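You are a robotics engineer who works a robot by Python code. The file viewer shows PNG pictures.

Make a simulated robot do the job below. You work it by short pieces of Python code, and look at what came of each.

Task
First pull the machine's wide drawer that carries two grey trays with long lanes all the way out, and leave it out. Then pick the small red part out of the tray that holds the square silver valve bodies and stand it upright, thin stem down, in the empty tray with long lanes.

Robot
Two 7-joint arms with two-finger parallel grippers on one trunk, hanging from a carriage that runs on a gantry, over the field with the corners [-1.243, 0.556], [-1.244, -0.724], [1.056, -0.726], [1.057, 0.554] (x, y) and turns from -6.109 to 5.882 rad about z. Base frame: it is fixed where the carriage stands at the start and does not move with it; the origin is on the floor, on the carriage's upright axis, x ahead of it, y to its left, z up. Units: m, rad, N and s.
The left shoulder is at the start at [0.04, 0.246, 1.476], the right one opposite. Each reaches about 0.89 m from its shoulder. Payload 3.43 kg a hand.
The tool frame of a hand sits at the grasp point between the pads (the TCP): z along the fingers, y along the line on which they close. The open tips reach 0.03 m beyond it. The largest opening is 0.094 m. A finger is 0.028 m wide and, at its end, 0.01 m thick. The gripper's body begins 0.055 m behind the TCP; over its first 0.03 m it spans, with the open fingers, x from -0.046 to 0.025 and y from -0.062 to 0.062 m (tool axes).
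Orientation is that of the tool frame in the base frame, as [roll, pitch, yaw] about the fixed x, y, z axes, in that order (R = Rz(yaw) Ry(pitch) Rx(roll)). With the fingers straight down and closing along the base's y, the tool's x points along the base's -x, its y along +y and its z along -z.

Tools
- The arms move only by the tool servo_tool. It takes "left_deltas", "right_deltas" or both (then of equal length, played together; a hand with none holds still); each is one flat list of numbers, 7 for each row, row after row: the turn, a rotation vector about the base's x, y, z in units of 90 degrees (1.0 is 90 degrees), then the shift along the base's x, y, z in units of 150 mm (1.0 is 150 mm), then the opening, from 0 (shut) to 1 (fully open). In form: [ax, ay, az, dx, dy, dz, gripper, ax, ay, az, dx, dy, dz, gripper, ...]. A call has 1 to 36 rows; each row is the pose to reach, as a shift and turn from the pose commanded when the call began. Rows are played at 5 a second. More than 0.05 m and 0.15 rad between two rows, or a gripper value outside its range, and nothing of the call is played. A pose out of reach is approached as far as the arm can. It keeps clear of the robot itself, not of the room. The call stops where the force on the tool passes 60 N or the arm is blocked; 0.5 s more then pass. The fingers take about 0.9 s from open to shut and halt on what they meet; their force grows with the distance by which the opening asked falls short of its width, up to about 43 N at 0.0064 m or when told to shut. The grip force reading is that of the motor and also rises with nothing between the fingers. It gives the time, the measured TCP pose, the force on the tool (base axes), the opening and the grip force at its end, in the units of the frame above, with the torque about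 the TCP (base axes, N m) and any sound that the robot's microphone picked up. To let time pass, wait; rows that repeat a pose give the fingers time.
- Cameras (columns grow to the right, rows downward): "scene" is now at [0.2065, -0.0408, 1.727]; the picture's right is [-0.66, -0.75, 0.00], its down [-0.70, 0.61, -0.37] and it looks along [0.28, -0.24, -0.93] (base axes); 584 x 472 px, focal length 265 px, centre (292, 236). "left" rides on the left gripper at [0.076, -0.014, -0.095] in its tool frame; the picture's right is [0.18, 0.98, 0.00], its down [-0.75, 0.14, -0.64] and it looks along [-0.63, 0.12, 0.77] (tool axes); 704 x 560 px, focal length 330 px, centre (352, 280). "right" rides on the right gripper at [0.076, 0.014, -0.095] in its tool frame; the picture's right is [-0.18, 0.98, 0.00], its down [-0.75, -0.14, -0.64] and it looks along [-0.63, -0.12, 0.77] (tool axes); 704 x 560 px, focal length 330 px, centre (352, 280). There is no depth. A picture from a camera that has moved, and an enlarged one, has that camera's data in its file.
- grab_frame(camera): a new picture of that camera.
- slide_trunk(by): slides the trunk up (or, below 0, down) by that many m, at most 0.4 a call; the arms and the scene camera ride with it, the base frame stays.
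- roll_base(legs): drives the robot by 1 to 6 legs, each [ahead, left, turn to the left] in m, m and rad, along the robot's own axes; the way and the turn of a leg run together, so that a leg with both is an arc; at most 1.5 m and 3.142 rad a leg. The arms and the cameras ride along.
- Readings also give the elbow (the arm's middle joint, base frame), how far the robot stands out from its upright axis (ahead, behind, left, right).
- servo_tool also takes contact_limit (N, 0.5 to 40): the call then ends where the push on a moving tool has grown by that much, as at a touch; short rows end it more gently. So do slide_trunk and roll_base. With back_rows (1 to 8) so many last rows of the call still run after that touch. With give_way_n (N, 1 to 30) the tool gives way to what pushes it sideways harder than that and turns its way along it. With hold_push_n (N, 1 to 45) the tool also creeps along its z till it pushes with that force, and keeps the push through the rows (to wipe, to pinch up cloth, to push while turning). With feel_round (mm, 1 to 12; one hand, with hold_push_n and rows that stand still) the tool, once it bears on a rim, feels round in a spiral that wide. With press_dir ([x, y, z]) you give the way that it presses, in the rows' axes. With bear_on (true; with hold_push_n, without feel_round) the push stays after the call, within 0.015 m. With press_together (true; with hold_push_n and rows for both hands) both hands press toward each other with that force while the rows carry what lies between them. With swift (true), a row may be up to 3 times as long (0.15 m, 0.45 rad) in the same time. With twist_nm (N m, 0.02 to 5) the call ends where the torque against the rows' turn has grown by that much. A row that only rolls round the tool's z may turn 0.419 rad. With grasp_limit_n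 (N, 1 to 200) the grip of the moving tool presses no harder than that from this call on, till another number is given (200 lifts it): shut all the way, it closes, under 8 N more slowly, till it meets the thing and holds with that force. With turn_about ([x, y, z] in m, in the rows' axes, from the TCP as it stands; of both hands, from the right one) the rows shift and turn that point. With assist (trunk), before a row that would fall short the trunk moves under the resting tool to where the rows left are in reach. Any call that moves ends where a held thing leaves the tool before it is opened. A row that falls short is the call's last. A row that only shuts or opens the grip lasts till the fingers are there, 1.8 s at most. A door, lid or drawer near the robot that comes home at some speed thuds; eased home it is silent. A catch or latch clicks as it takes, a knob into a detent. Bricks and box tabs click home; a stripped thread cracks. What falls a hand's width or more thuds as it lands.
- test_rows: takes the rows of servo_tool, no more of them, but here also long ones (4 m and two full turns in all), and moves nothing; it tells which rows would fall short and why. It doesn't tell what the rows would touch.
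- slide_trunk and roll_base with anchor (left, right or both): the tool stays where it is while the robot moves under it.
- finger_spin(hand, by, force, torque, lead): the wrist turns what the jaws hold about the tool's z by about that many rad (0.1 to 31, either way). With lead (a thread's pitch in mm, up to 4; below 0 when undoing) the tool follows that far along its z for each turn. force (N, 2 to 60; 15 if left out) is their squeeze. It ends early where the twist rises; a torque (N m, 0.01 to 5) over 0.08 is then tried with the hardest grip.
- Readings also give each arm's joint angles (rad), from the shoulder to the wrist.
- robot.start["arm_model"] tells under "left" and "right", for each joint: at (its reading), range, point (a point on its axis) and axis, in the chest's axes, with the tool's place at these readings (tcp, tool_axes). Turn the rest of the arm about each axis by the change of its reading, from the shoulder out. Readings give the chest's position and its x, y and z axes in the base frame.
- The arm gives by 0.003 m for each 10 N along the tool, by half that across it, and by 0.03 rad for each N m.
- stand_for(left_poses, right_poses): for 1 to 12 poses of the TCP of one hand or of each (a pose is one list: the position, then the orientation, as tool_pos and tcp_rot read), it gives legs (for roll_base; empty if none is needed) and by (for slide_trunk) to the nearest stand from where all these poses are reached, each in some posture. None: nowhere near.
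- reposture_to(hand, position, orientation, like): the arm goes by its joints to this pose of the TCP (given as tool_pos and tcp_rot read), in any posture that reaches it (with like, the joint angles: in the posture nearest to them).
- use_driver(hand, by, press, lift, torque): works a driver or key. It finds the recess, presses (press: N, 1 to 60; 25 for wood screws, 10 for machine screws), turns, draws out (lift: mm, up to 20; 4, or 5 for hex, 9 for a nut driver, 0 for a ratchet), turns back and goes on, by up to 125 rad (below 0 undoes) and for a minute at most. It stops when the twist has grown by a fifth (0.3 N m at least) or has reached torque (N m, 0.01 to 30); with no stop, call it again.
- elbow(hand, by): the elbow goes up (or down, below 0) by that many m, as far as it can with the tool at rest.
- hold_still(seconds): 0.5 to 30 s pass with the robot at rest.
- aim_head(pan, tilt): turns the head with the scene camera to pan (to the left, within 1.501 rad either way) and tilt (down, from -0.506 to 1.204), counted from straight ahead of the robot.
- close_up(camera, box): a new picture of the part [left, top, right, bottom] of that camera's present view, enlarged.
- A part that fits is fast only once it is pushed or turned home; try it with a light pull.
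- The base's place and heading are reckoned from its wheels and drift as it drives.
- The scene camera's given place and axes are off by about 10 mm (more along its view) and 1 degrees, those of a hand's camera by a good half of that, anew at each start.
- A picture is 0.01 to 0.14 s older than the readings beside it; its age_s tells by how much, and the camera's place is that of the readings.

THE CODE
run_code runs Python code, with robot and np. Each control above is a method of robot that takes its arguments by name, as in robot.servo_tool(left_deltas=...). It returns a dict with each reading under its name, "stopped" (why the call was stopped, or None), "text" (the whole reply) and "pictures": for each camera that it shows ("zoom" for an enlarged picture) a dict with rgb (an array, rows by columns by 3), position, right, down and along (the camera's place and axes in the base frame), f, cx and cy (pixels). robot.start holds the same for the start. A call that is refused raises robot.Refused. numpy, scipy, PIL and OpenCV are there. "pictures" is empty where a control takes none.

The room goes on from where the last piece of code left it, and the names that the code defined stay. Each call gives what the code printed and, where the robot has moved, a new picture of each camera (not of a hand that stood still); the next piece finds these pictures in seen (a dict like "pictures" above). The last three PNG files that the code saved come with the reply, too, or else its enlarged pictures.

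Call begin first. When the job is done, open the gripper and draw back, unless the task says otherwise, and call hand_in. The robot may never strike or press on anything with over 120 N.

Request:
begin()

```text
The code runs in /workdir/runs/start0.
time_s: 0.0
left_tool_pos: [0.3888, -0.0547, 1.0848]
left_tcp_rot: [3.141, 0.0, -3.141]
left_contact_force: [0.3, 0.1, 0.7]
left_ft_torque: [0.02, 0.03, 0.02]
left_grip_width: 0.0939
left_finger_force: 0.1
left_joint angles: [0.23, -0.133, -0.757, 1.73, 0.157, -1.993, 0.621]
left_elbow: [0.1388, 0.1785, 1.1552]
right_tool_pos: [0.3725, -0.4733, 1.0482]
right_tcp_rot: [3.14, 0.0, -3.14]
right_contact_force: [0.1, 0.5, -0.2]
right_ft_torque: [0.04, 0.04, 0.01]
right_grip_width: 0.0939
right_finger_force: 0.0
right_joint angles: [0.548, 1.311, -0.864, 1.747, -1.314, -0.271, 1.883]
right_elbow: [0.1143, -0.5665, 1.3914]
trunk travel left (down, up): [-0.629, 0.152]
robot x, y, heading: [0.0041, 0.0013, 0.002]
stands out: [0.442, 0.094, 0.311, 0.639]
chest position: [0.0017, -0.0001, 1.475]
chest axes: [[1.0, 0.0, 0.0], [0.0, 1.0, 0.0], [0.0, 0.0, 1.0]]
head pan, tilt: [-0.721, 1.196]
at 0 s; pictures: scene, right, left
```

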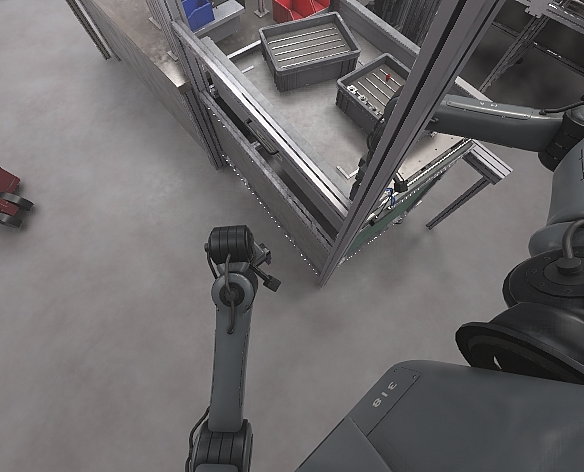

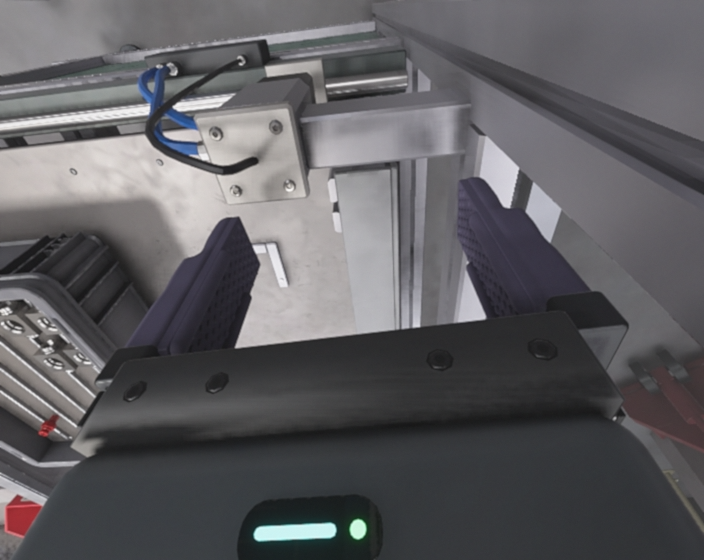

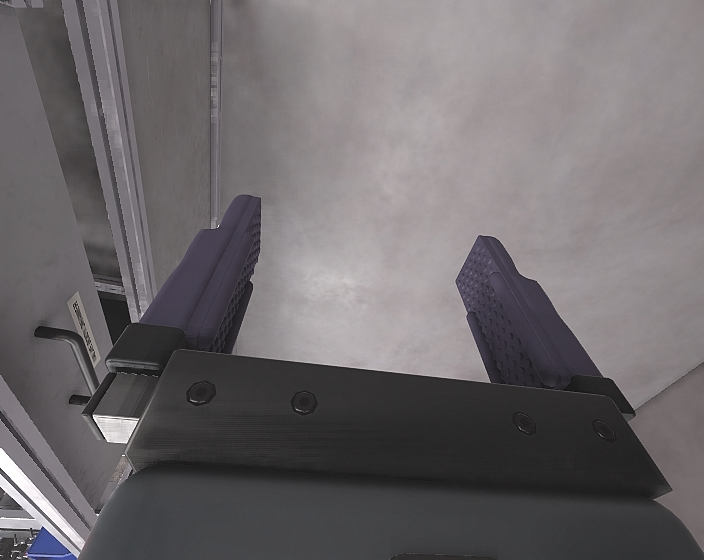

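```python
import json
print({k:v for k,v in robot.start.items() if k not in ('pictures','text')})
r=robot.close_up(camera='scene',box=[150,0,450,240])
r=robot.close_up(camera='scene',box=[250,0,430,140])
r=robot.close_up(camera='scene',box=[300,80,540,300])
```

```text
{'stopped': None, 'time_s': 0.0, 'left_tool_pos': [0.3888, -0.0547, 1.0848], 'left_tcp_rot': [3.141, 0.0, -3.141], 'left_contact_force': [0.3, 0.1, 0.7], 'left_ft_torque': [0.02, 0.03, 0.02], 'left_grip_width': 0.0939, 'left_finger_force': 0.1, 'left_joint angles': [0.23, -0.133, -0.757, 1.73, 0.157, -1.993, 0.621], 'left_elbow': [0.1388, 0.1785, 1.1552], 'right_tool_pos': [0.3725, -0.4733, 1.0482], 'right_tcp_rot': [3.14, 0.0, -3.14], 'right_contact_force': [0.1, 0.5, -0.2], 'right_ft_torque': [0.04, 0.04, 0.01], 'right_grip_width': 0.0939, 'right_finger_force': 0.0, 'right_joint angles': [0.548, 1.311, -0.864, 1.747, -1.314, -0.271, 1.883], 'right_elbow': [0.1143, -0.5665, 1.3914], 'trunk travel left (down, up)': [-0.629, 0.152], 'robot x, y, heading': [0.0041, 0.0013, 0.002], 'stands out': [0.442, 0.094, 0.311, 0.639], 'chest position': [0.0017, -0.0001, 1.475], 'chest axes': [[1.0, 0.0, 0.0], [0.0, 1.0, 0.0], [0.0, 0.0, 1.0]], 'head pan, tilt': [-0.721, 1.196], 'arm_model': {'left': {'at': [0.23108, -0.1323, -0.75747, 1.73032, 0.15708, -1.99299, 0.62099], 'range': [[-1.15192, 2.96706], [-0.40143, 2.56563], [-2.56563, 2.56563], [0.03491, 2.51327], [-1.46608, 1.46608], [-2.00713, 2.00713], [-3.00197, 3.00197]], 'point': [[0.04, 0.1732, 0.0], [0.04, 0.2462, 0.0], [0.0631, 0.2328, -0.0981], [0.1384, 0.1802, -0.3189], [0.3304, -0.0117, -0.2329], [0.3884, -0.0531, -0.2009], [0.3884, -0.0532, -0.2559]], 'axis': [[0.0, -1.0, 0.0], [0.9734, 0.0, 0.2291], [-0.2271, 0.1319, 0.9649], [-0.6908, -0.7202, -0.0642],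 [-0.3333, 0.2384, 0.9122], [-0.5819, -0.8133, 0.0], [-0.0001, 0.0, 1.0]], 'slides': [False, False, False, False, False, False, False], 'tcp': [0.3884, -0.0532, -0.3909], 'tool_axes': [[-1.0, 0.0, -0.0001], [0.0, 1.0, 0.0], [0.0001, 0.0, -1.0]]}, 'right': {'at': [0.54856, 1.31004, -0.86429, 1.74638, -1.31353, -0.27053, 1.88338], 'range': [[-1.15192, 2.96706], [-0.40143, 2.56563], [-2.56563, 2.56563], [0.03491, 2.51327], [-1.46608, 1.46608], [-2.00713, 2.00713], [-3.00197, 3.00197]], 'point': [[0.04, -0.1732, 0.0], [0.04, -0.2462, 0.0], [0.0537, -0.3444, -0.0223], [0.1148, -0.5674, -0.0835], [0.3786, -0.4937, -0.1614], [0.3722, -0.4738, -0.2367], [0.3722, -0.4738, -0.2917]], 'axis': [[0.0, -1.0, 0.0], [-0.8533, 0.0, -0.5214], [0.1344, -0.9662, -0.22], [0.3219, -0.1674, 0.9319], [0.2961, -0.9171, -0.267], [0.9516, 0.3074, -0.0005], [-0.0004, -0.0005, -1.0]], 'slides': [False, False, False, False, False, False, False], 'tcp': [0.3721, -0.4739, -0.4267], 'tool_axes': [[-1.0, 0.0002, 0.0004], [0.0002, 1.0, -0.0005], [-0.0004, -0.0005, -1.0]]}}}
at 0 s; pictures: 002_zoom.png, 003_zoom.png, 004_zoom.png
```

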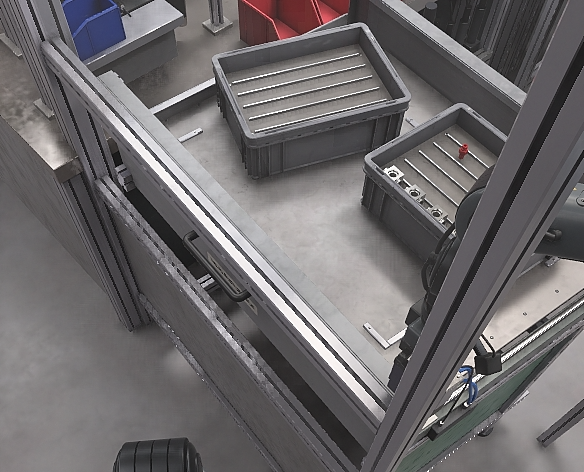

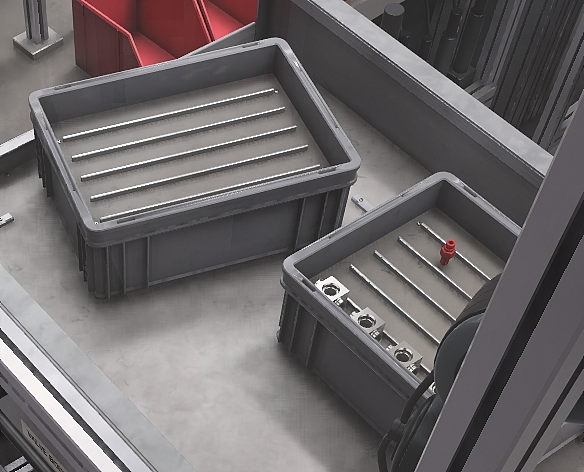

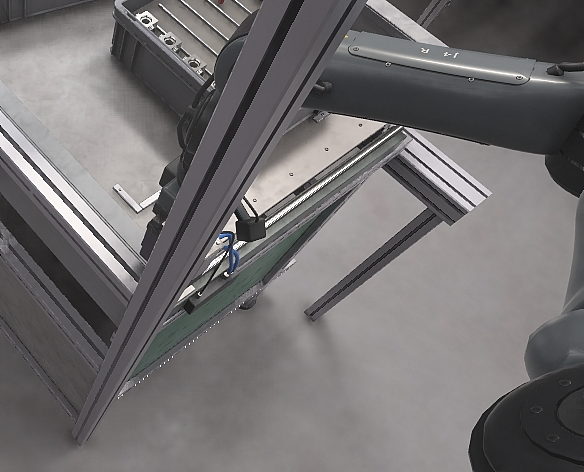

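```python
from PIL import Image
import cv2
from scipy.spatial.transform import Rotation as Rot
P={}
def keep(name,p):
    P[name]=p
    return p
def save(p,fn,scale=1):
    im=Image.fromarray(np.asarray(p['rgb']).astype(np.uint8))
    if scale!=1: im=im.resize((int(im.width*scale),int(im.height*scale)),Image.LANCZOS)
    im.save(fn)
def ray(p,u,v):
    d=np.array(p['along'])+np.array(p['right'])*(u-p['cx'])/p['f']+np.array(p['down'])*(v-p['cy'])/p['f']
    return np.array(p['position']),d/np.linalg.norm(d)
def atz(p,u,v,z):
    o,d=ray(p,u,v); return o+d*(z-o[2])/d[2]
def atax(p,u,v,ax,val):
    o,d=ray(p,u,v); return o+d*(val-o[ax])/d[ax]
def proj(p,X):
    q=np.array(X)-np.array(p['position'])
    z=q@np.array(p['along'])
    return np.array([p['cx']+p['f']*(q@np.array(p['right']))/z,p['cy']+p['f']*(q@np.array(p['down']))/z])
def tri(*obs):
    A=np.zeros((3,3));b=np.zeros(3);rs=[]
    for p,u,v in obs:
        o,d=ray(p,u,v);M=np.eye(3)-np.outer(d,d);A+=M;b+=M@o;rs.append((o,M))
    X=np.linalg.solve(A,b)
    return X.round(4),[round(float(np.linalg.norm(M@(X-o))),4) for o,M in rs]
for k,p in robot.start['pictures'].items(): keep('s0_'+k,p)
for i,(pan,tilt) in enumerate([(-0.721,0.55),(0.0,0.75),(-1.45,0.75)]):
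    r=robot.aim_head(pan=pan,tilt=tilt)
    p=keep('h%d'%i,robot.grab_frame(camera='scene')['pictures']['scene'])
    print(np.round(p['position'],3))
    save(p,'h%d.png'%i,1.6)
```

```text
[ 0.237 -0.068  1.782]
[ 0.254 -0.     1.762]
[ 0.171 -0.093  1.762]
at 5 s; pictures: scene, h0.png, h1.png, h2.png
```

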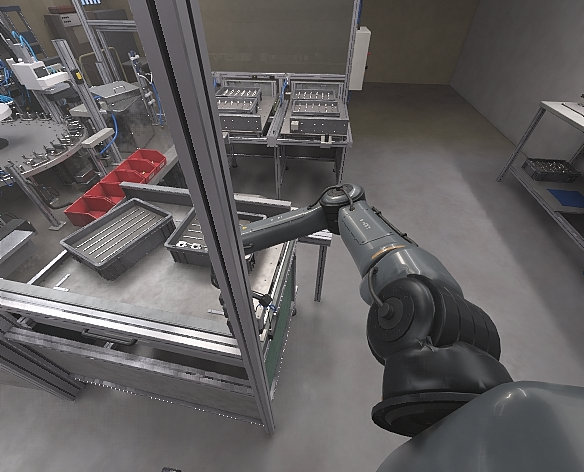

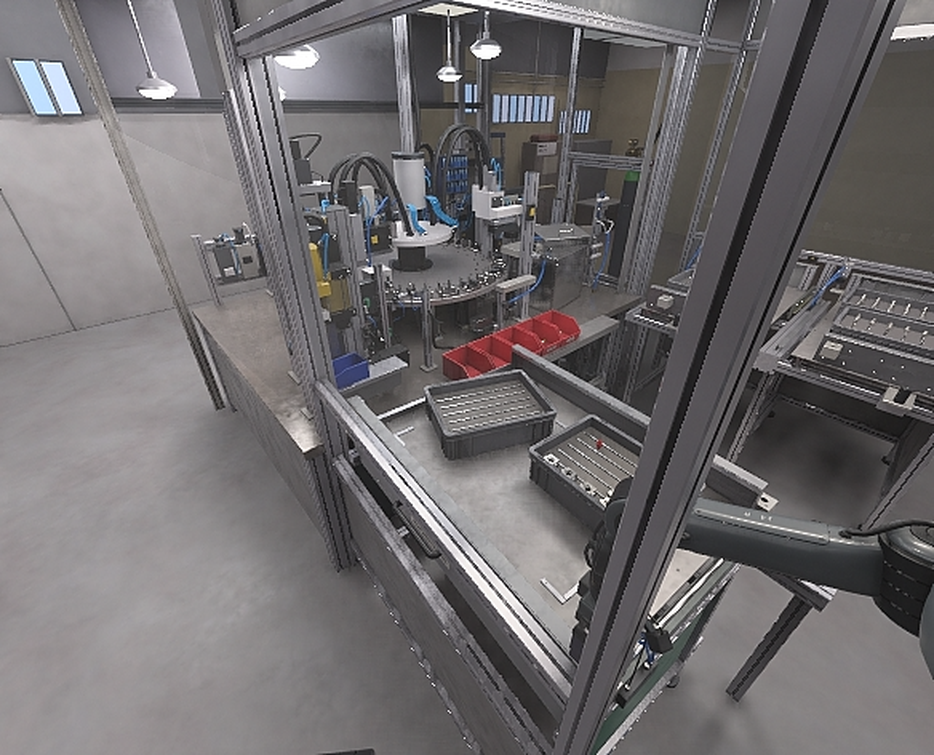

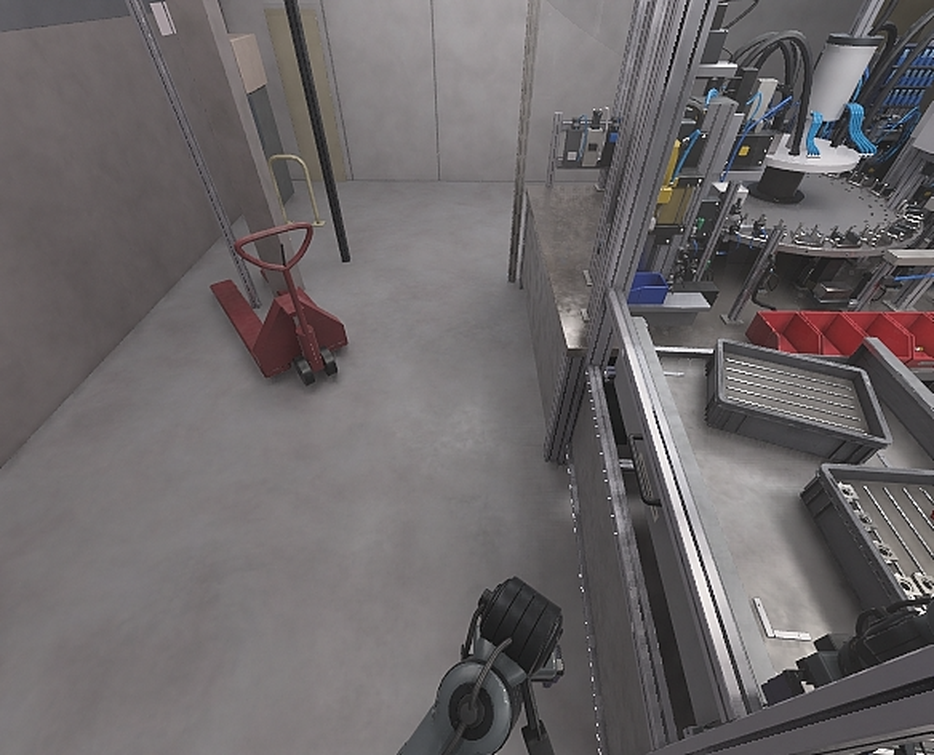

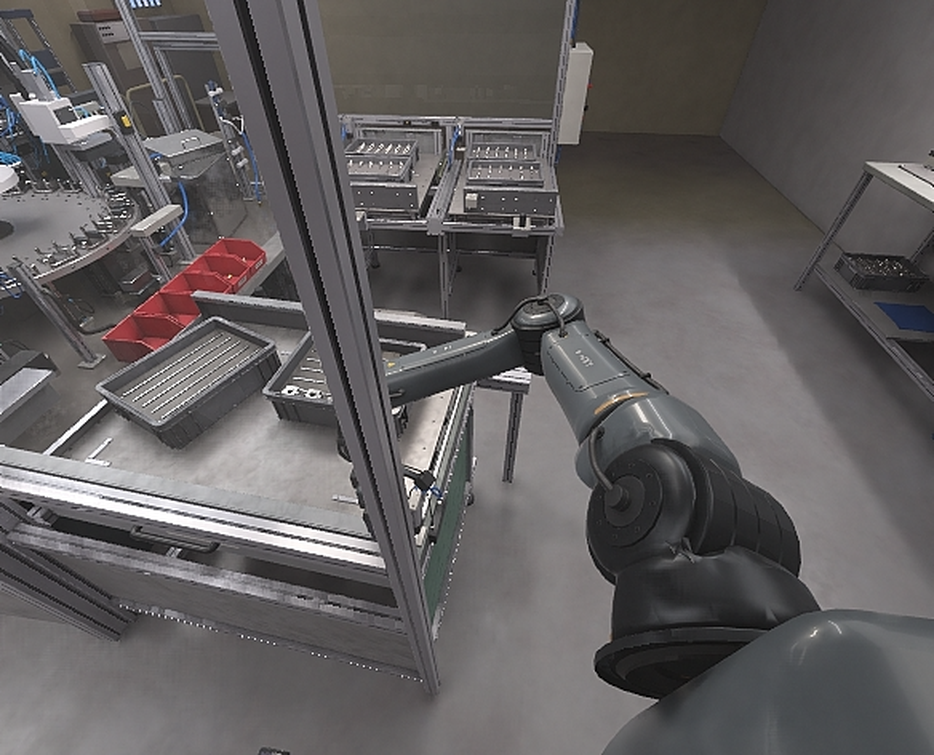

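```python
s=P['s0_scene']
print('post foot',atz(s,322,285,0), atz(P['h2'],432/1.6,692/1.6,0))
print('far post foot',atz(s,218,168,0), atz(P['h1'],555/1.6,462/1.6,0),atz(P['h0'],340/1.6,570/1.6,0))
L=P['s0_left']
print(L['position'],P['s0_right']['position'])
print('handle near base',tri((L,38,331),(s,150+248/1.947,297/1.947)))
print('handle far base',tri((L,72,400),(s,150+192/1.947,233/1.947)))
R=P['s0_right']
print('red',tri((R,48,427),(s,250+448/3.244,252/3.244)))
print('L bracket corner',tri((R,273,245),(s,150+385/1.947,345/1.947)))
print('L bracket end',tri((R,283,285),(s,150+367/1.947,325/1.947)))
robot.aim_head(pan=-0.6,tilt=0.9)
r=robot.close_up(camera='left',box=[0,200,220,480])
r=robot.close_up(camera='right',box=[0,200,260,540])
r=robot.close_up(camera='scene',box=[150,150,400,400])
```

```text
post foot [ 0.3314486  -0.41072744  0.        ] [ 0.32863004 -0.40355672  0.        ]
far post foot [ 1.52705702 -0.43255844  0.        ] [ 1.52427574 -0.44122028  0.        ] [ 1.52770477 -0.41916699  0.        ]
[ 0.3111 -0.0672  1.1795] [ 0.2957 -0.4597  1.1457]
handle near base (array([ 0.7853, -0.4717,  0.8387]), [0.0023, 0.0023])
handle far base (array([ 1.0066, -0.4959,  0.8326]), [0.0047, 0.0047])
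red (array([ 0.7593, -1.1019,  0.8655]), [0.0053, 0.0053])
L bracket corner (array([ 0.5143, -0.61  ,  0.8046]), [0.0136, 0.0136])
L bracket end (array([ 0.5782, -0.6187,  0.8034]), [0.0117, 0.0117])
at 6 s; pictures: scene, 013_zoom.png, 014_zoom.png, 015_zoom.png
```

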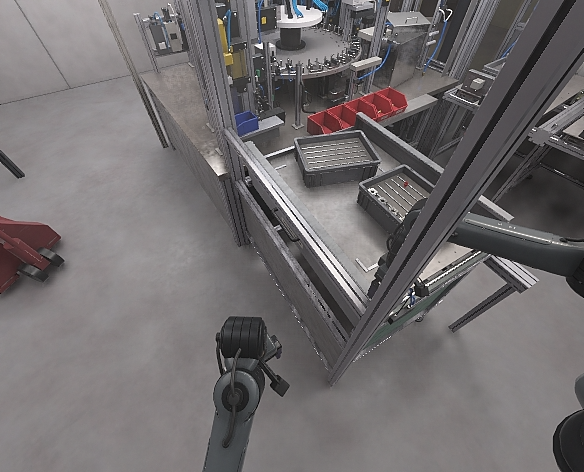

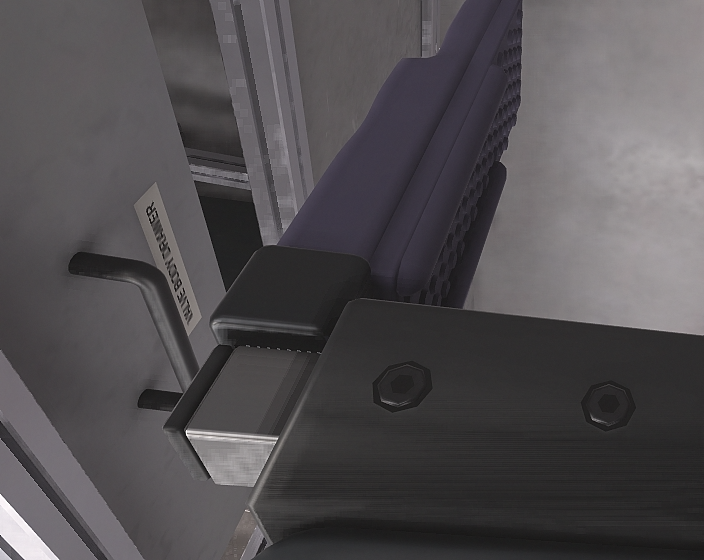

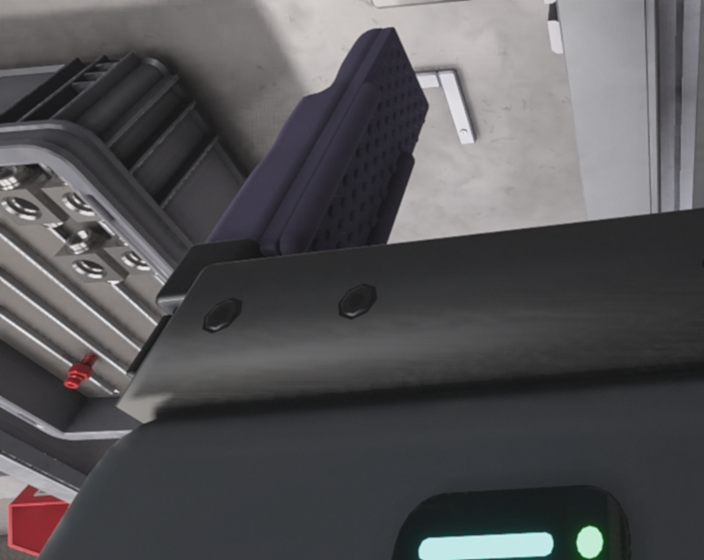

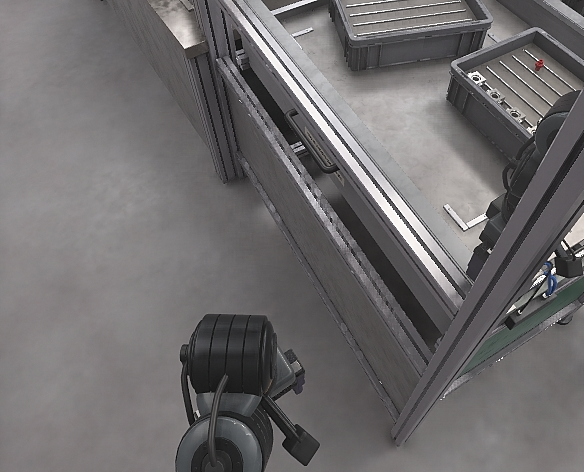

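```python
def bear(p,u,v):
    o,d=ray(p,u,v); return o[:2].round(3), round(float(np.degrees(np.arctan2(d[1],d[0]))),1)
print('scene left edge',bear(s,441,0),bear(s,385,140),'right edge',bear(s,505,0),bear(s,430,125))
h=P['h2']
print('h2 left edge',bear(h,207/1.6,0),bear(h,335/1.6,400/1.6),'right',bear(h,313/1.6,0),bear(h,385/1.6,370/1.6))
print('right cam', bear(R,704,340),bear(R,472,125),bear(R,704,250),bear(R,704,175),bear(R,373,5))
def rows(n,d=(0,0,0),rv=(0,0,0),g=1.0):
    out=[]
    for i in range(1,n+1):
        t=i/n
        out+=list(np.array(rv)*t/(np.pi/2))+list(np.array(d)*t/0.15)+[g]
    return [float(x) for x in out]
print(robot.test_rows(right_deltas=rows(5,(0,-0.12,0.06)))['text'])
```

```text
scene left edge (array([ 0.206, -0.041]), -66.4) (array([ 0.206, -0.041]), -67.7) right edge (array([ 0.206, -0.041]), -75.2) (array([ 0.206, -0.041]), -75.8)
h2 left edge (array([ 0.171, -0.093]), -58.6) (array([ 0.171, -0.093]), -59.1) right (array([ 0.171, -0.093]), -68.0) (array([ 0.171, -0.093]), -68.6)
right cam (array([ 0.296, -0.46 ]), 43.1) (array([ 0.296, -0.46 ]), 41.6) (array([ 0.296, -0.46 ]), 51.1) (array([ 0.296, -0.46 ]), 58.9) (array([ 0.296, -0.46 ]), 77.8)
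every row is in reach
at 6 s; pictures: scene
```

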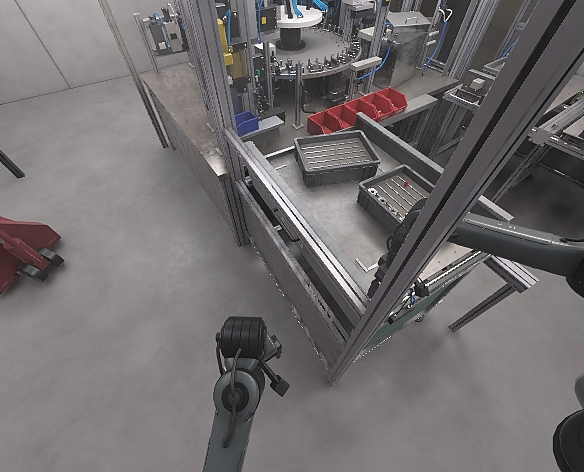

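```python
def show(r,h=None):
    ks=['stopped','time_s','robot x, y, heading','chest position','stands out']
    for hh in ([h] if h else ['left','right']):
        ks+=[hh+x for x in ['_tool_pos','_tcp_rot','_contact_force','_grip_width','_finger_force','_elbow','_joint angles']]
    print({k:r.get(k) for k in ks if k in r})
    for l in r['text'].split('\n'):
        if 'sound' in l.lower() or 'heard' in l.lower() or 'short' in l.lower(): print('>>',l)
r=robot.servo_tool(right_deltas=rows(8,(0,-0.12,0.06)),contact_limit=10)
print(r['text'])
```

```text
time_s: 12.2
left_tool_pos: [0.3888, -0.0548, 1.0848]
left_tcp_rot: [3.141, 0.0, -3.141]
left_contact_force: [-0.3, 0.3, 0.4]
left_ft_torque: [0.01, 0.03, -0.01]
left_grip_width: 0.0939
left_finger_force: 0.1
left_joint angles: [0.23, -0.133, -0.757, 1.73, 0.157, -1.993, 0.621]
left_elbow: [0.1388, 0.1785, 1.1552]
right_tool_pos: [0.3722, -0.5946, 1.1095]
right_tcp_rot: [3.14, 0.0, -3.14]
right_contact_force: [-0.2, -0.8, 0.4]
right_ft_torque: [0.01, 0.0, 0.0]
right_grip_width: 0.0939
right_finger_force: 0.0
right_joint angles: [0.602, 1.447, -0.796, 1.517, -1.374, -0.091, 1.587]
right_elbow: [0.0938, -0.58, 1.434]
right joints allow a turn about the tool's z of: [1.396, -4.538]
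trunk travel left (down, up): [-0.629, 0.152]
robot x, y, heading: [0.0041, 0.0013, 0.002]
stands out: [0.442, 0.094, 0.31, 0.656]
chest position: [0.0017, -0.0002, 1.475]
chest axes: [[1.0, 0.0, 0.0], [0.0, 1.0, -0.0001], [0.0, 0.0001, 1.0]]
head pan, tilt: [-0.6, 0.901]
at 12 s; pictures: scene, right
```

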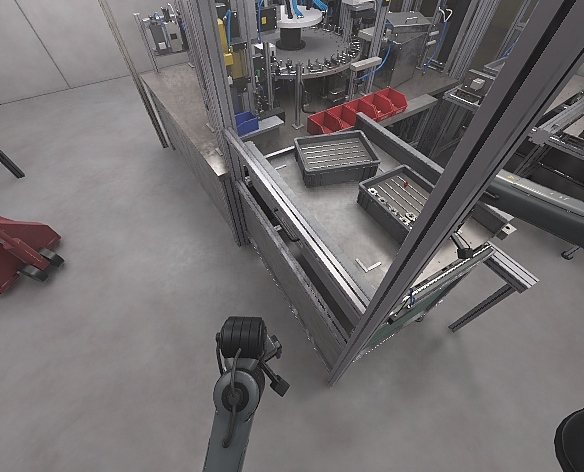

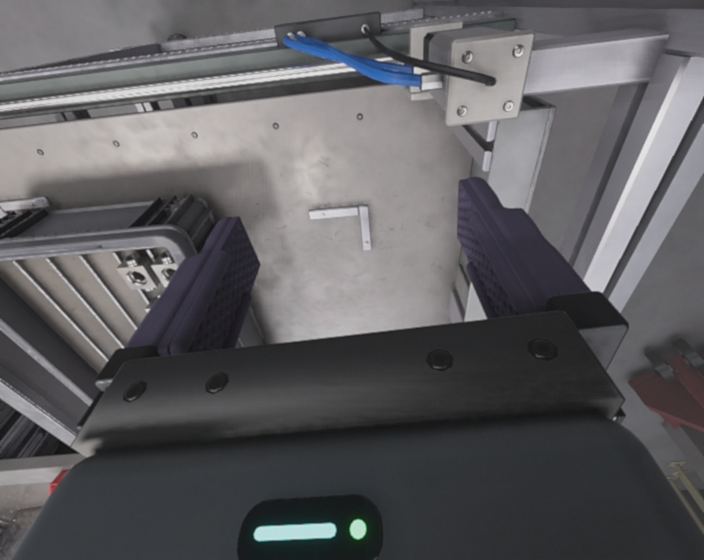

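```python
R1=keep('r1',seen['right'])
print('cyl screw',tri((R,276,127),(R1,519,51)),tri((R,236,191),(R1,463,111)))
print('L corner',tri((R,274,244),(R1,366,207)),tri((R,283,285),(R1,367,248)))
print('crossbar at post',tri((R,470,98),(R1,668,36)))
robot.aim_head(pan=-1.3,tilt=0.9)
```

```text
cyl screw (array([ 0.3296, -0.4991,  0.9956]), [0.0004, 0.0004]) (array([ 0.3535, -0.5275,  0.9962]), [0.0003, 0.0003])
L corner (array([ 0.5122, -0.6035,  0.7875]), [0.0007, 0.0007]) (array([ 0.5785, -0.6127,  0.7912]), [0.0005, 0.0005])
crossbar at post (array([ 0.3389, -0.4136,  0.9802]), [0.0017, 0.0017])
at 14 s; pictures: scene
```

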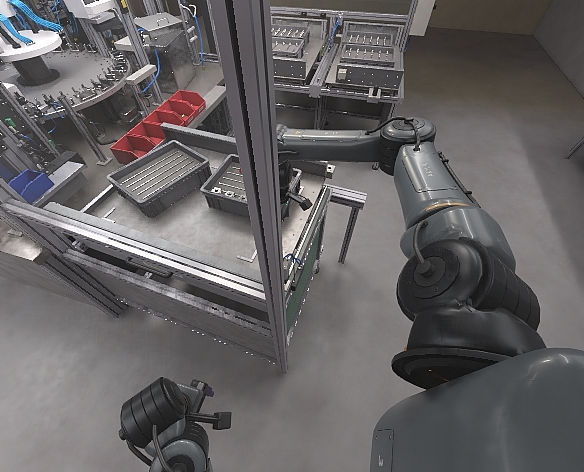

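```python
r=robot.roll_base(legs=[[-0.30,0,0]],contact_limit=15)
show(r)
robot.aim_head(pan=-0.6,tilt=0.8)
```

```text
{'stopped': None, 'time_s': 20.5, 'robot x, y, heading': [-0.3041, 0.0003, 0.004], 'chest position': [-0.3045, -0.0004, 1.4756], 'stands out': [0.442, 0.094, 0.311, 0.656], 'left_tool_pos': [0.0835, -0.0529, 1.0851], 'left_tcp_rot': [3.141, 0.0, -3.141], 'left_contact_force': [1.0, 0.0, -0.4], 'left_grip_width': 0.0939, 'left_finger_force': 0.2, 'left_elbow': [-0.1675, 0.1817, 1.1577], 'left_joint angles': [0.23, -0.133, -0.757, 1.73, 0.157, -1.993, 0.621], 'right_tool_pos': [0.0667, -0.594, 1.1085], 'right_tcp_rot': [3.14, 0.0, -3.14], 'right_contact_force': [0.1, 0.6, -0.3], 'right_grip_width': 0.0939, 'right_finger_force': 0.0, 'right_elbow': [-0.2063, -0.5797, 1.4357], 'right_joint angles': [0.602, 1.447, -0.798, 1.517, -1.374, -0.093, 1.588]}
at 22 s; pictures: scene, right, left
```

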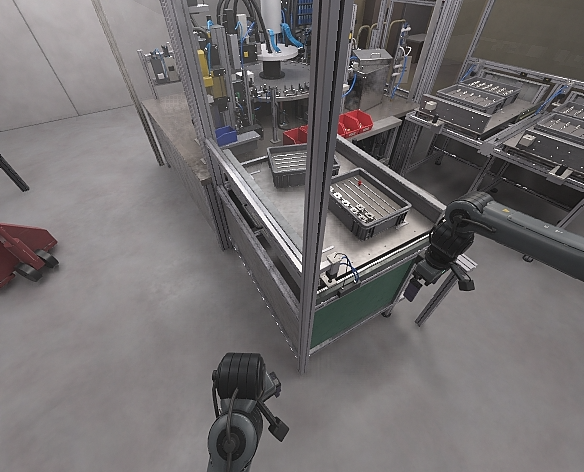

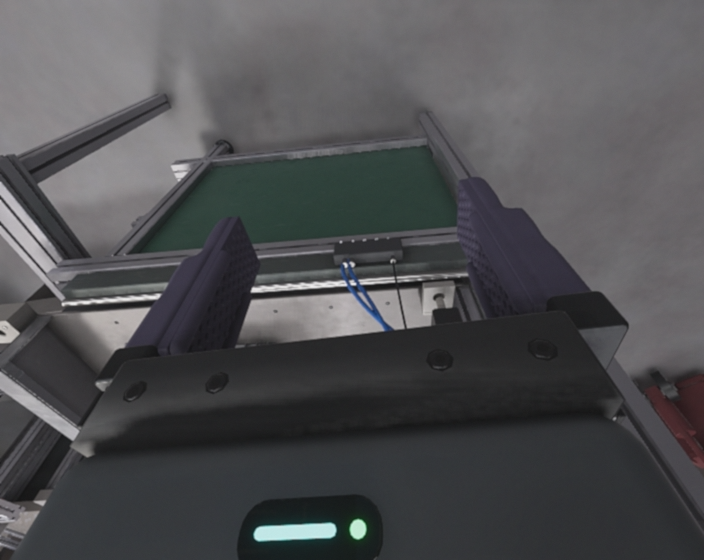

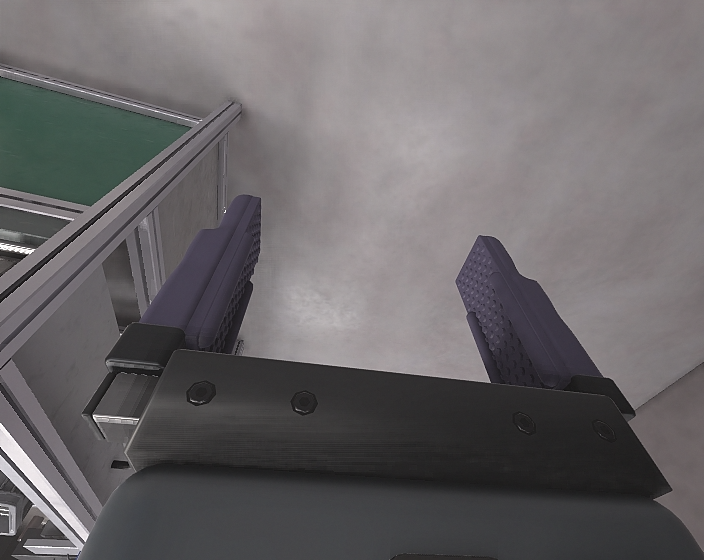

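```python
keep('b1',seen['scene'])
for i,(pan,tilt) in enumerate([(1.5,0.7),(0.5,0.5),(-1.5,0.6)]):
    r=robot.aim_head(pan=pan,tilt=tilt)
    p=keep('k%d'%i,robot.grab_frame(camera='scene')['pictures']['scene'])
    save(p,'k%d.png'%i,1.3)
```

```text
at 28 s; pictures: scene, k0.png, k1.png, k2.png
```

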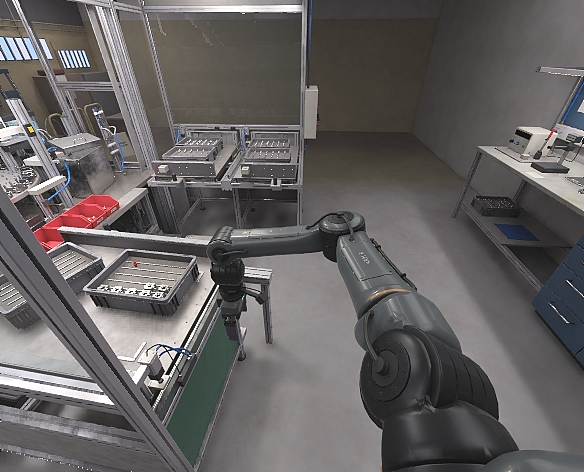

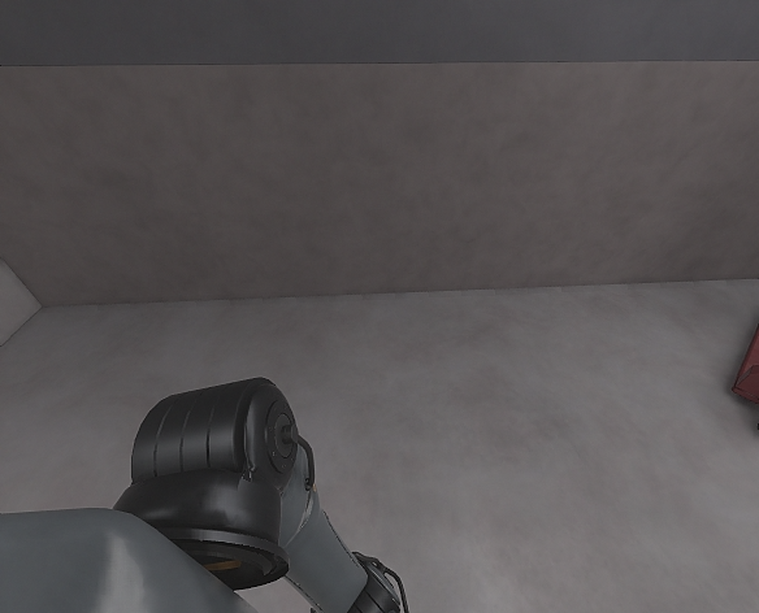

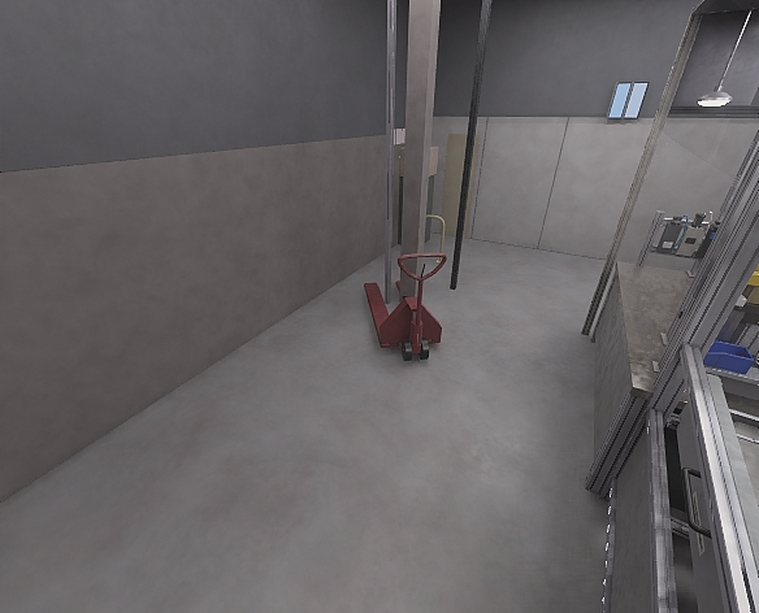

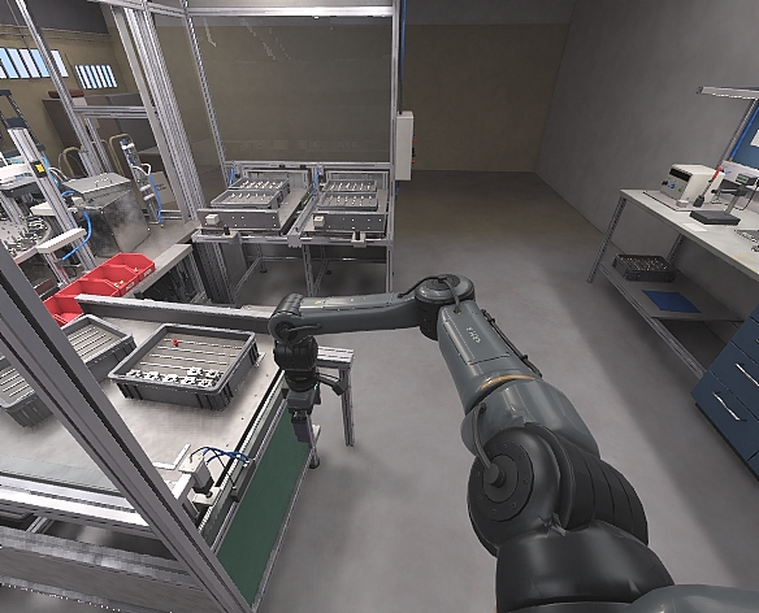

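```python
robot.aim_head(pan=0,tilt=0.8)
r=robot.roll_base(legs=[[0,0.45,0],[0,0,-np.pi/2]])
show(r)
if not r['stopped']:
    r=robot.roll_base(legs=[[0,1.15,0]])
    show(r)
```

```text
{'stopped': None, 'time_s': 36.9, 'robot x, y, heading': [-0.3032, 0.4521, -1.562], 'chest position': [-0.3041, 0.4506, 1.4754], 'stands out': [0.442, 0.094, 0.311, 0.656], 'left_tool_pos': [-0.3523, 0.0611, 1.0849], 'left_tcp_rot': [-3.141, 0.0, 1.582], 'left_contact_force': [-0.4, -0.1, -0.3], 'left_grip_width': 0.0939, 'left_finger_force': 0.1, 'left_elbow': [-0.1226, 0.3122, 1.1549], 'left_joint angles': [0.232, -0.133, -0.757, 1.73, 0.157, -1.993, 0.621], 'right_tool_pos': [-0.8928, 0.0719, 1.1101], 'right_tcp_rot': [3.141, 0.0, 1.582], 'right_contact_force': [0.1, -0.1, 0.5], 'right_grip_width': 0.0939, 'right_finger_force': 0.0, 'right_elbow': [-0.8804, 0.3493, 1.4352], 'right_joint angles': [0.602, 1.447, -0.798, 1.517, -1.374, -0.091, 1.588]}
{'stopped': None, 'time_s': 42.6, 'robot x, y, heading': [0.843, 0.4694, -1.545], 'chest position': [0.8488, 0.4694, 1.4764], 'stands out': [0.442, 0.094, 0.311, 0.655], 'left_tool_pos': [0.8059, 0.0805, 1.085], 'left_tcp_rot': [-3.14, 0.001, 1.596], 'left_contact_force': [0.3, 0.3, 0.3], 'left_grip_width': 0.0939, 'left_finger_force': 0.2, 'left_elbow': [1.0304, 0.3362, 1.1589], 'left_joint angles': [0.23, -0.133, -0.757, 1.731, 0.157, -1.993, 0.621], 'right_tool_pos': [0.264, 0.0845, 1.1083], 'right_tcp_rot': [3.141, -0.001, 1.597], 'right_contact_force': [0.5, -1.0, 0.5], 'right_grip_width': 0.0939, 'right_finger_force': 0.1, 'right_elbow': [0.2721, 0.3611, 1.4334], 'right_joint angles': [0.602, 1.447, -0.798, 1.517, -1.374, -0.093, 1.588]}
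at 43 s; pictures: scene, right, left
```

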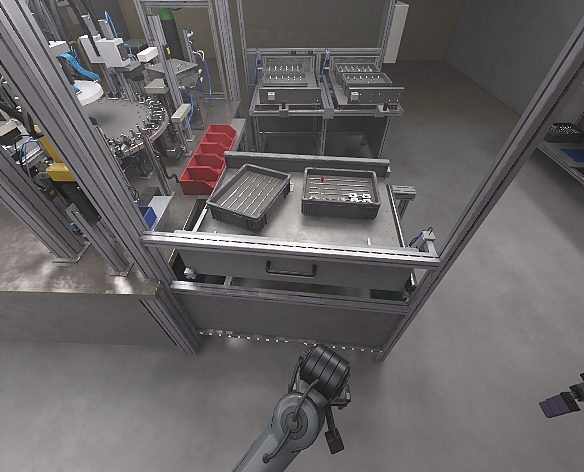

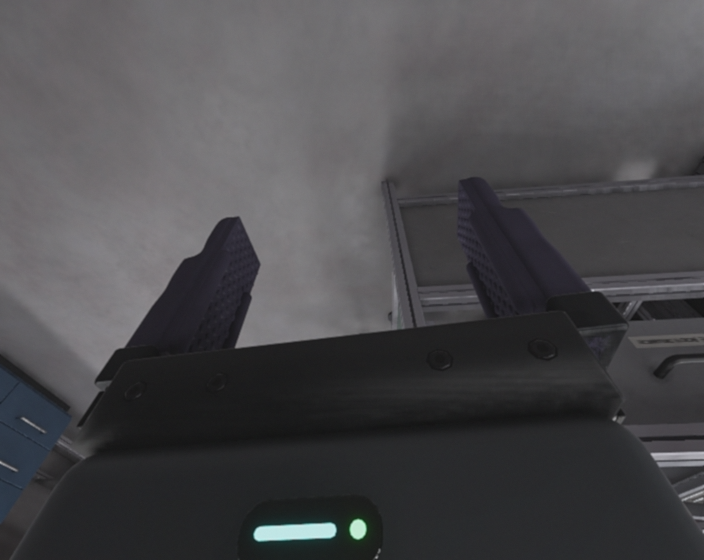

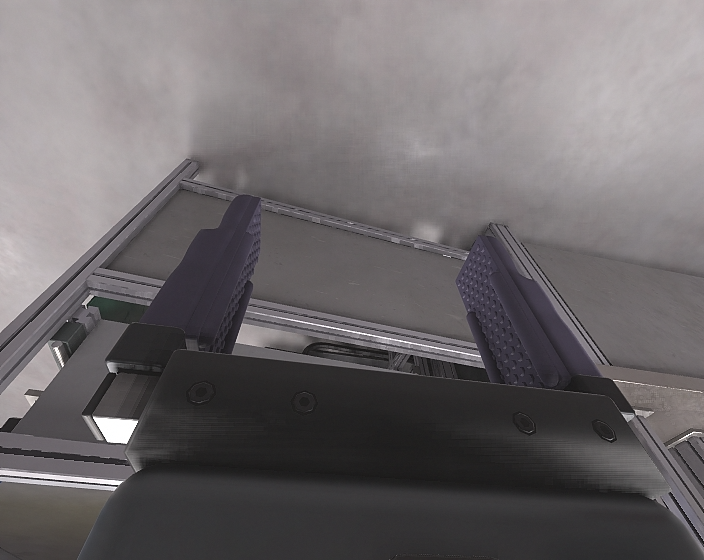

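```python
keep('f1',seen['scene']);keep('f1L',seen['left']);keep('f1R',seen['right'])
keep('z1',robot.close_up(camera='scene',box=[140,120,460,340])['pictures']['zoom'])
keep('z2',robot.close_up(camera='scene',box=[240,235,340,305])['pictures']['zoom'])
keep('z3',robot.close_up(camera='right',box=[584,290,704,410])['pictures']['zoom'])
```

```text
at 43 s; pictures: 037_zoom.png, 038_zoom.png, 039_zoom.png
```

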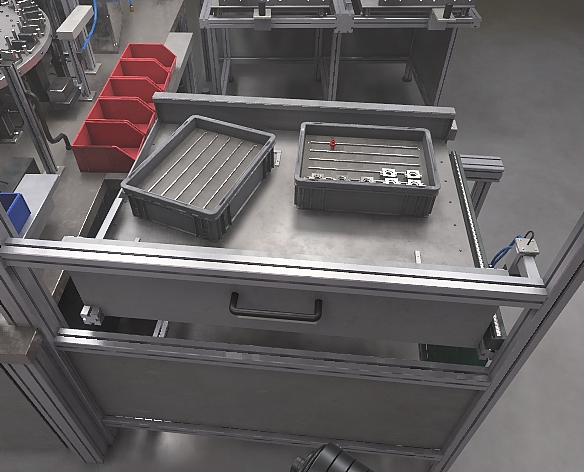

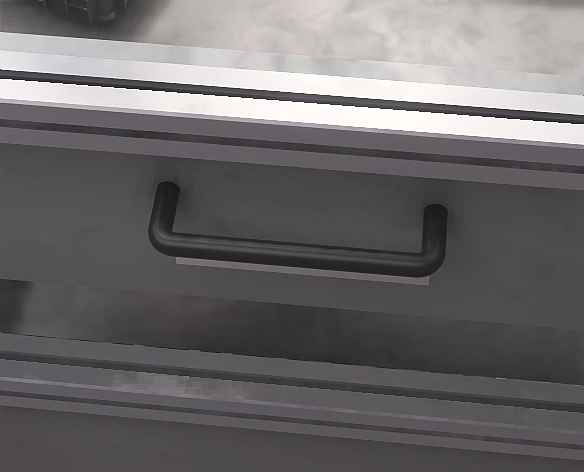

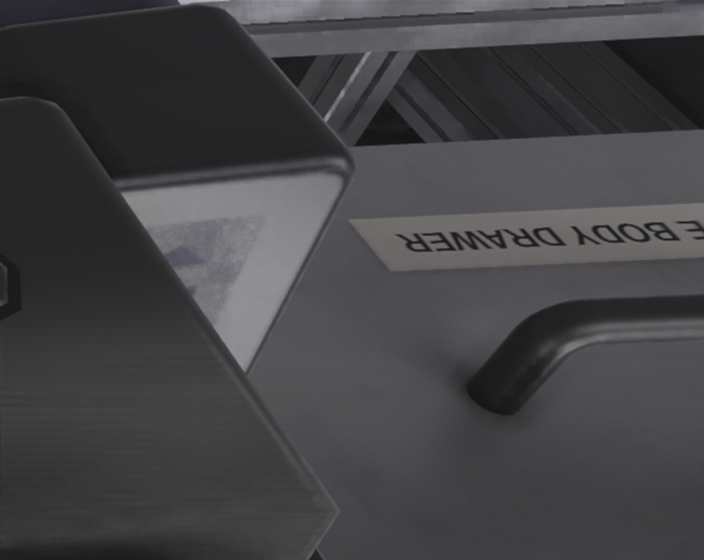

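```python
z1,z2,z3=P['z1'],P['z2'],P['z3']
X,e=tri((z2,436,210),(z3,492,398));print('handle right base',X,e)
X2,e=tri((z2,430,263),(z3,565,322));print('handle right bend',X2,e)
print('left base',atz(z2,168,188,X[2]),'left bend',atz(z2,165,240,X[2]),'right bend',atz(z2,430,263,X[2]))
a=atz(z1,8,238,0.98);b=atz(z1,545,286,0.98);print(a,b,np.degrees(np.arctan2(a[1]-b[1],a[0]-b[0])))
a=atz(P['f1'],195,354,0);b=atz(P['f1'],379,362,0);print('feet',a,b)
def eul(Rm): return [float(x) for x in Rot.from_matrix(Rm).as_euler('xyz')]
def mat(e): return Rot.from_euler('xyz',e).as_matrix()
def frame(z,x):
    z=np.array(z,float);z/=np.linalg.norm(z);x=np.array(x,float);x=x-z*(x@z);x/=np.linalg.norm(x)
    return np.column_stack([x,np.cross(z,x),z])
for sx in (1,-1):
    Rm=frame([0,-1,0],[sx,0,0])
    poses=[[0.87,y,0.84]+eul(Rm) for y in (-0.43,-0.3,-0.15,-0.03)]
    print(sx,robot.stand_for(left_poses=poses)['text'])
```

```text
handle right base [ 0.7767 -0.4944  0.834 ] [0.0081, 0.0081]
handle right bend [ 0.7832 -0.4441  0.8342] [0.0093, 0.0093]
left base [ 0.97586302 -0.51988779  0.834     ] left bend [ 0.97390392 -0.47087262  0.834     ] right bend [ 0.77879372 -0.45462146  0.834     ]
[ 1.48976086 -0.55417391  0.98      ] [ 0.31369342 -0.43924334  0.98      ] -5.581476703452565
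feet [ 1.49744078 -0.41688839  0.        ] [ 0.31969994 -0.39537905  0.        ]
1 legs: [[0.225, 0.0, 0.0]]
by: -0.4
-1 legs: [[0.225, 0.0, 0.0]]
by: -0.4
at 43 s; pictures: scene
```

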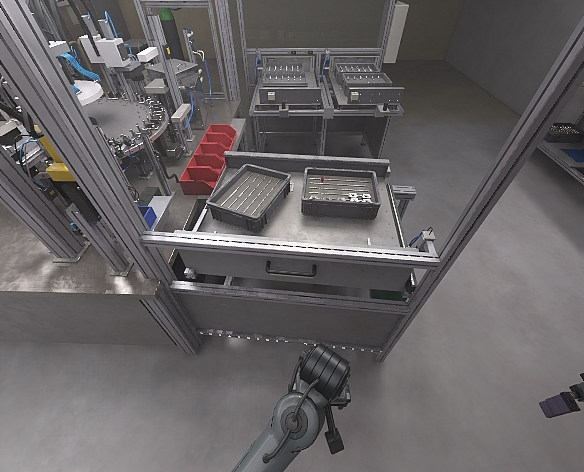

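```python
r=robot.roll_base(legs=[[0.10,-0.2,-0.03]])
r=robot.slide_trunk(by=-0.28)
show(r)
last=r
def state():
    return robot.hold_still(seconds=0.5)
def mkrows(r,hand,pos,Rm=None,g=None,step=0.03,astep=0.1,nmin=1):
    p0=np.array(r[hand+'_tool_pos']);R0=mat(r[hand+'_tcp_rot'])
    d=np.array(pos)-p0
    rv=np.zeros(3) if Rm is None else Rot.from_matrix(Rm@R0.T).as_rotvec()
    n=max(nmin,int(np.ceil(np.linalg.norm(d)/step)),int(np.ceil(np.linalg.norm(rv)/astep)))
    return rows(n,d,rv,g)
for sx in (1,-1):
    Rm=frame([0,-1,0],[sx,0,0])
    rr=mkrows(r,'left',[0.87,-0.12,0.84],Rm,1.0)
    print(sx,len(rr)//7,robot.test_rows(left_deltas=rr)['text'])
```

```text
{'stopped': None, 'time_s': 48.5, 'robot x, y, heading': [0.6474, 0.3696, -1.574], 'chest position': [0.6466, 0.3706, 1.1995], 'stands out': [0.442, 0.094, 0.311, 0.656], 'left_tool_pos': [0.5905, -0.0188, 0.8048], 'left_tcp_rot': [-3.141, 0.0, 1.565], 'left_contact_force': [0.2, 0.7, 0.3], 'left_grip_width': 0.0939, 'left_finger_force': 0.1, 'left_elbow': [0.8249, 0.231, 0.8766], 'left_joint angles': [0.229, -0.131, -0.756, 1.728, 0.154, -1.988, 0.623], 'right_tool_pos': [0.051, 0.0011, 0.8296], 'right_tcp_rot': [3.141, 0.0, 1.566], 'right_contact_force': [-0.1, 0.1, 0.4], 'right_grip_width': 0.0939, 'right_finger_force': 0.0, 'right_elbow': [0.0633, 0.2765, 1.1563], 'right_joint angles': [0.607, 1.445, -0.808, 1.515, -1.368, -0.093, 1.588]}
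1 21 every row is in reach
-1 21 left hand would fall short: row 9 (row 9: the arm would meet the robot's body; short by 0.013 m and 0.087 rad; another posture of the arm reaches the last pose; with assist the robot looks for a place from which the rows are in reach)
at 49 s; pictures: scene, right, left
```

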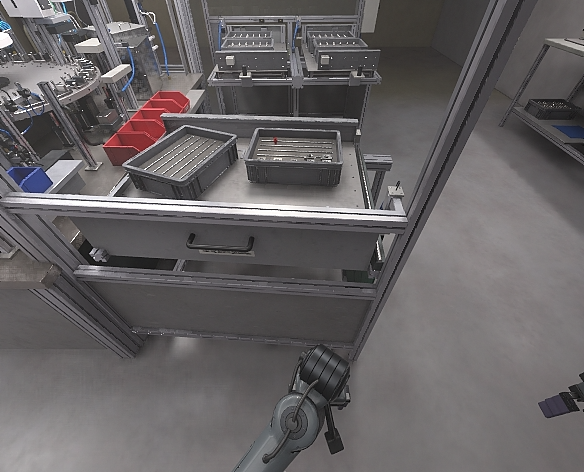

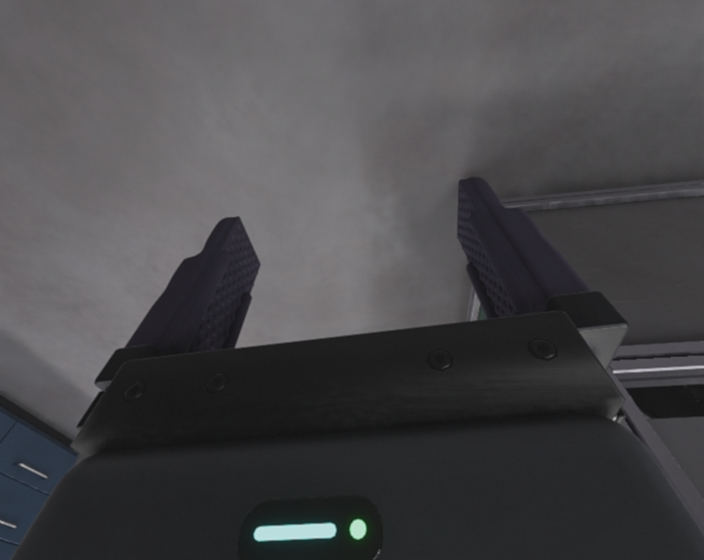

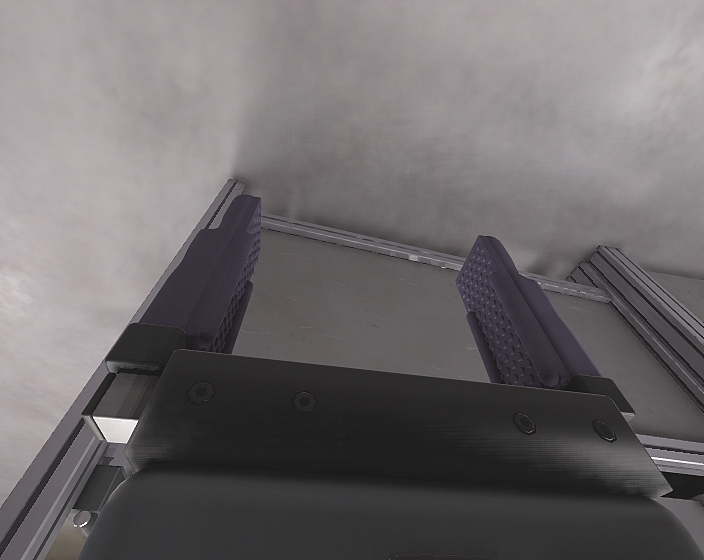

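```python
RH=frame([0,-1,0],[1,0,0])
def go(hand,pos,Rm=None,g=1.0,step=0.03,astep=0.1,nmin=1,test=True,**kw):
    global last
    rr=mkrows(last,hand,pos,Rm,g,step,astep,nmin)
    if test:
        t=robot.test_rows(**{hand+'_deltas':rr})['text']
        if 'every row is in reach' not in t:
            print('NOT MOVED',t);return None
    last=robot.servo_tool(**{hand+'_deltas':rr},**kw)
    show(last,hand)
    return last
r=go('left',[0.87,-0.12,0.84],RH)
keep('a1',r['pictures']['left'])
```

```text
{'stopped': None, 'time_s': 53.7, 'robot x, y, heading': [0.6474, 0.3696, -1.574], 'chest position': [0.6462, 0.3694, 1.1974], 'stands out': [0.518, 0.094, 0.432, 0.656], 'left_tool_pos': [0.8719, -0.1194, 0.8393], 'left_tcp_rot': [1.574, -0.001, -0.001], 'left_contact_force': [-0.2, -0.5, 0.1], 'left_grip_width': 0.0939, 'left_finger_force': 0.0, 'left_elbow': [1.0004, 0.0115, 1.1358], 'left_joint angles': [1.463, 0.377, -2.574, 1.894, -1.087, -1.993, 2.053]}
Traceback (most recent call last):
  File "code13", line 14, in <module>
    keep('a1',r['pictures']['left'])
              ~~~~~~~~~~~~~^^^^^^^^
KeyError: 'left'
at 54 s; pictures: scene, left
```

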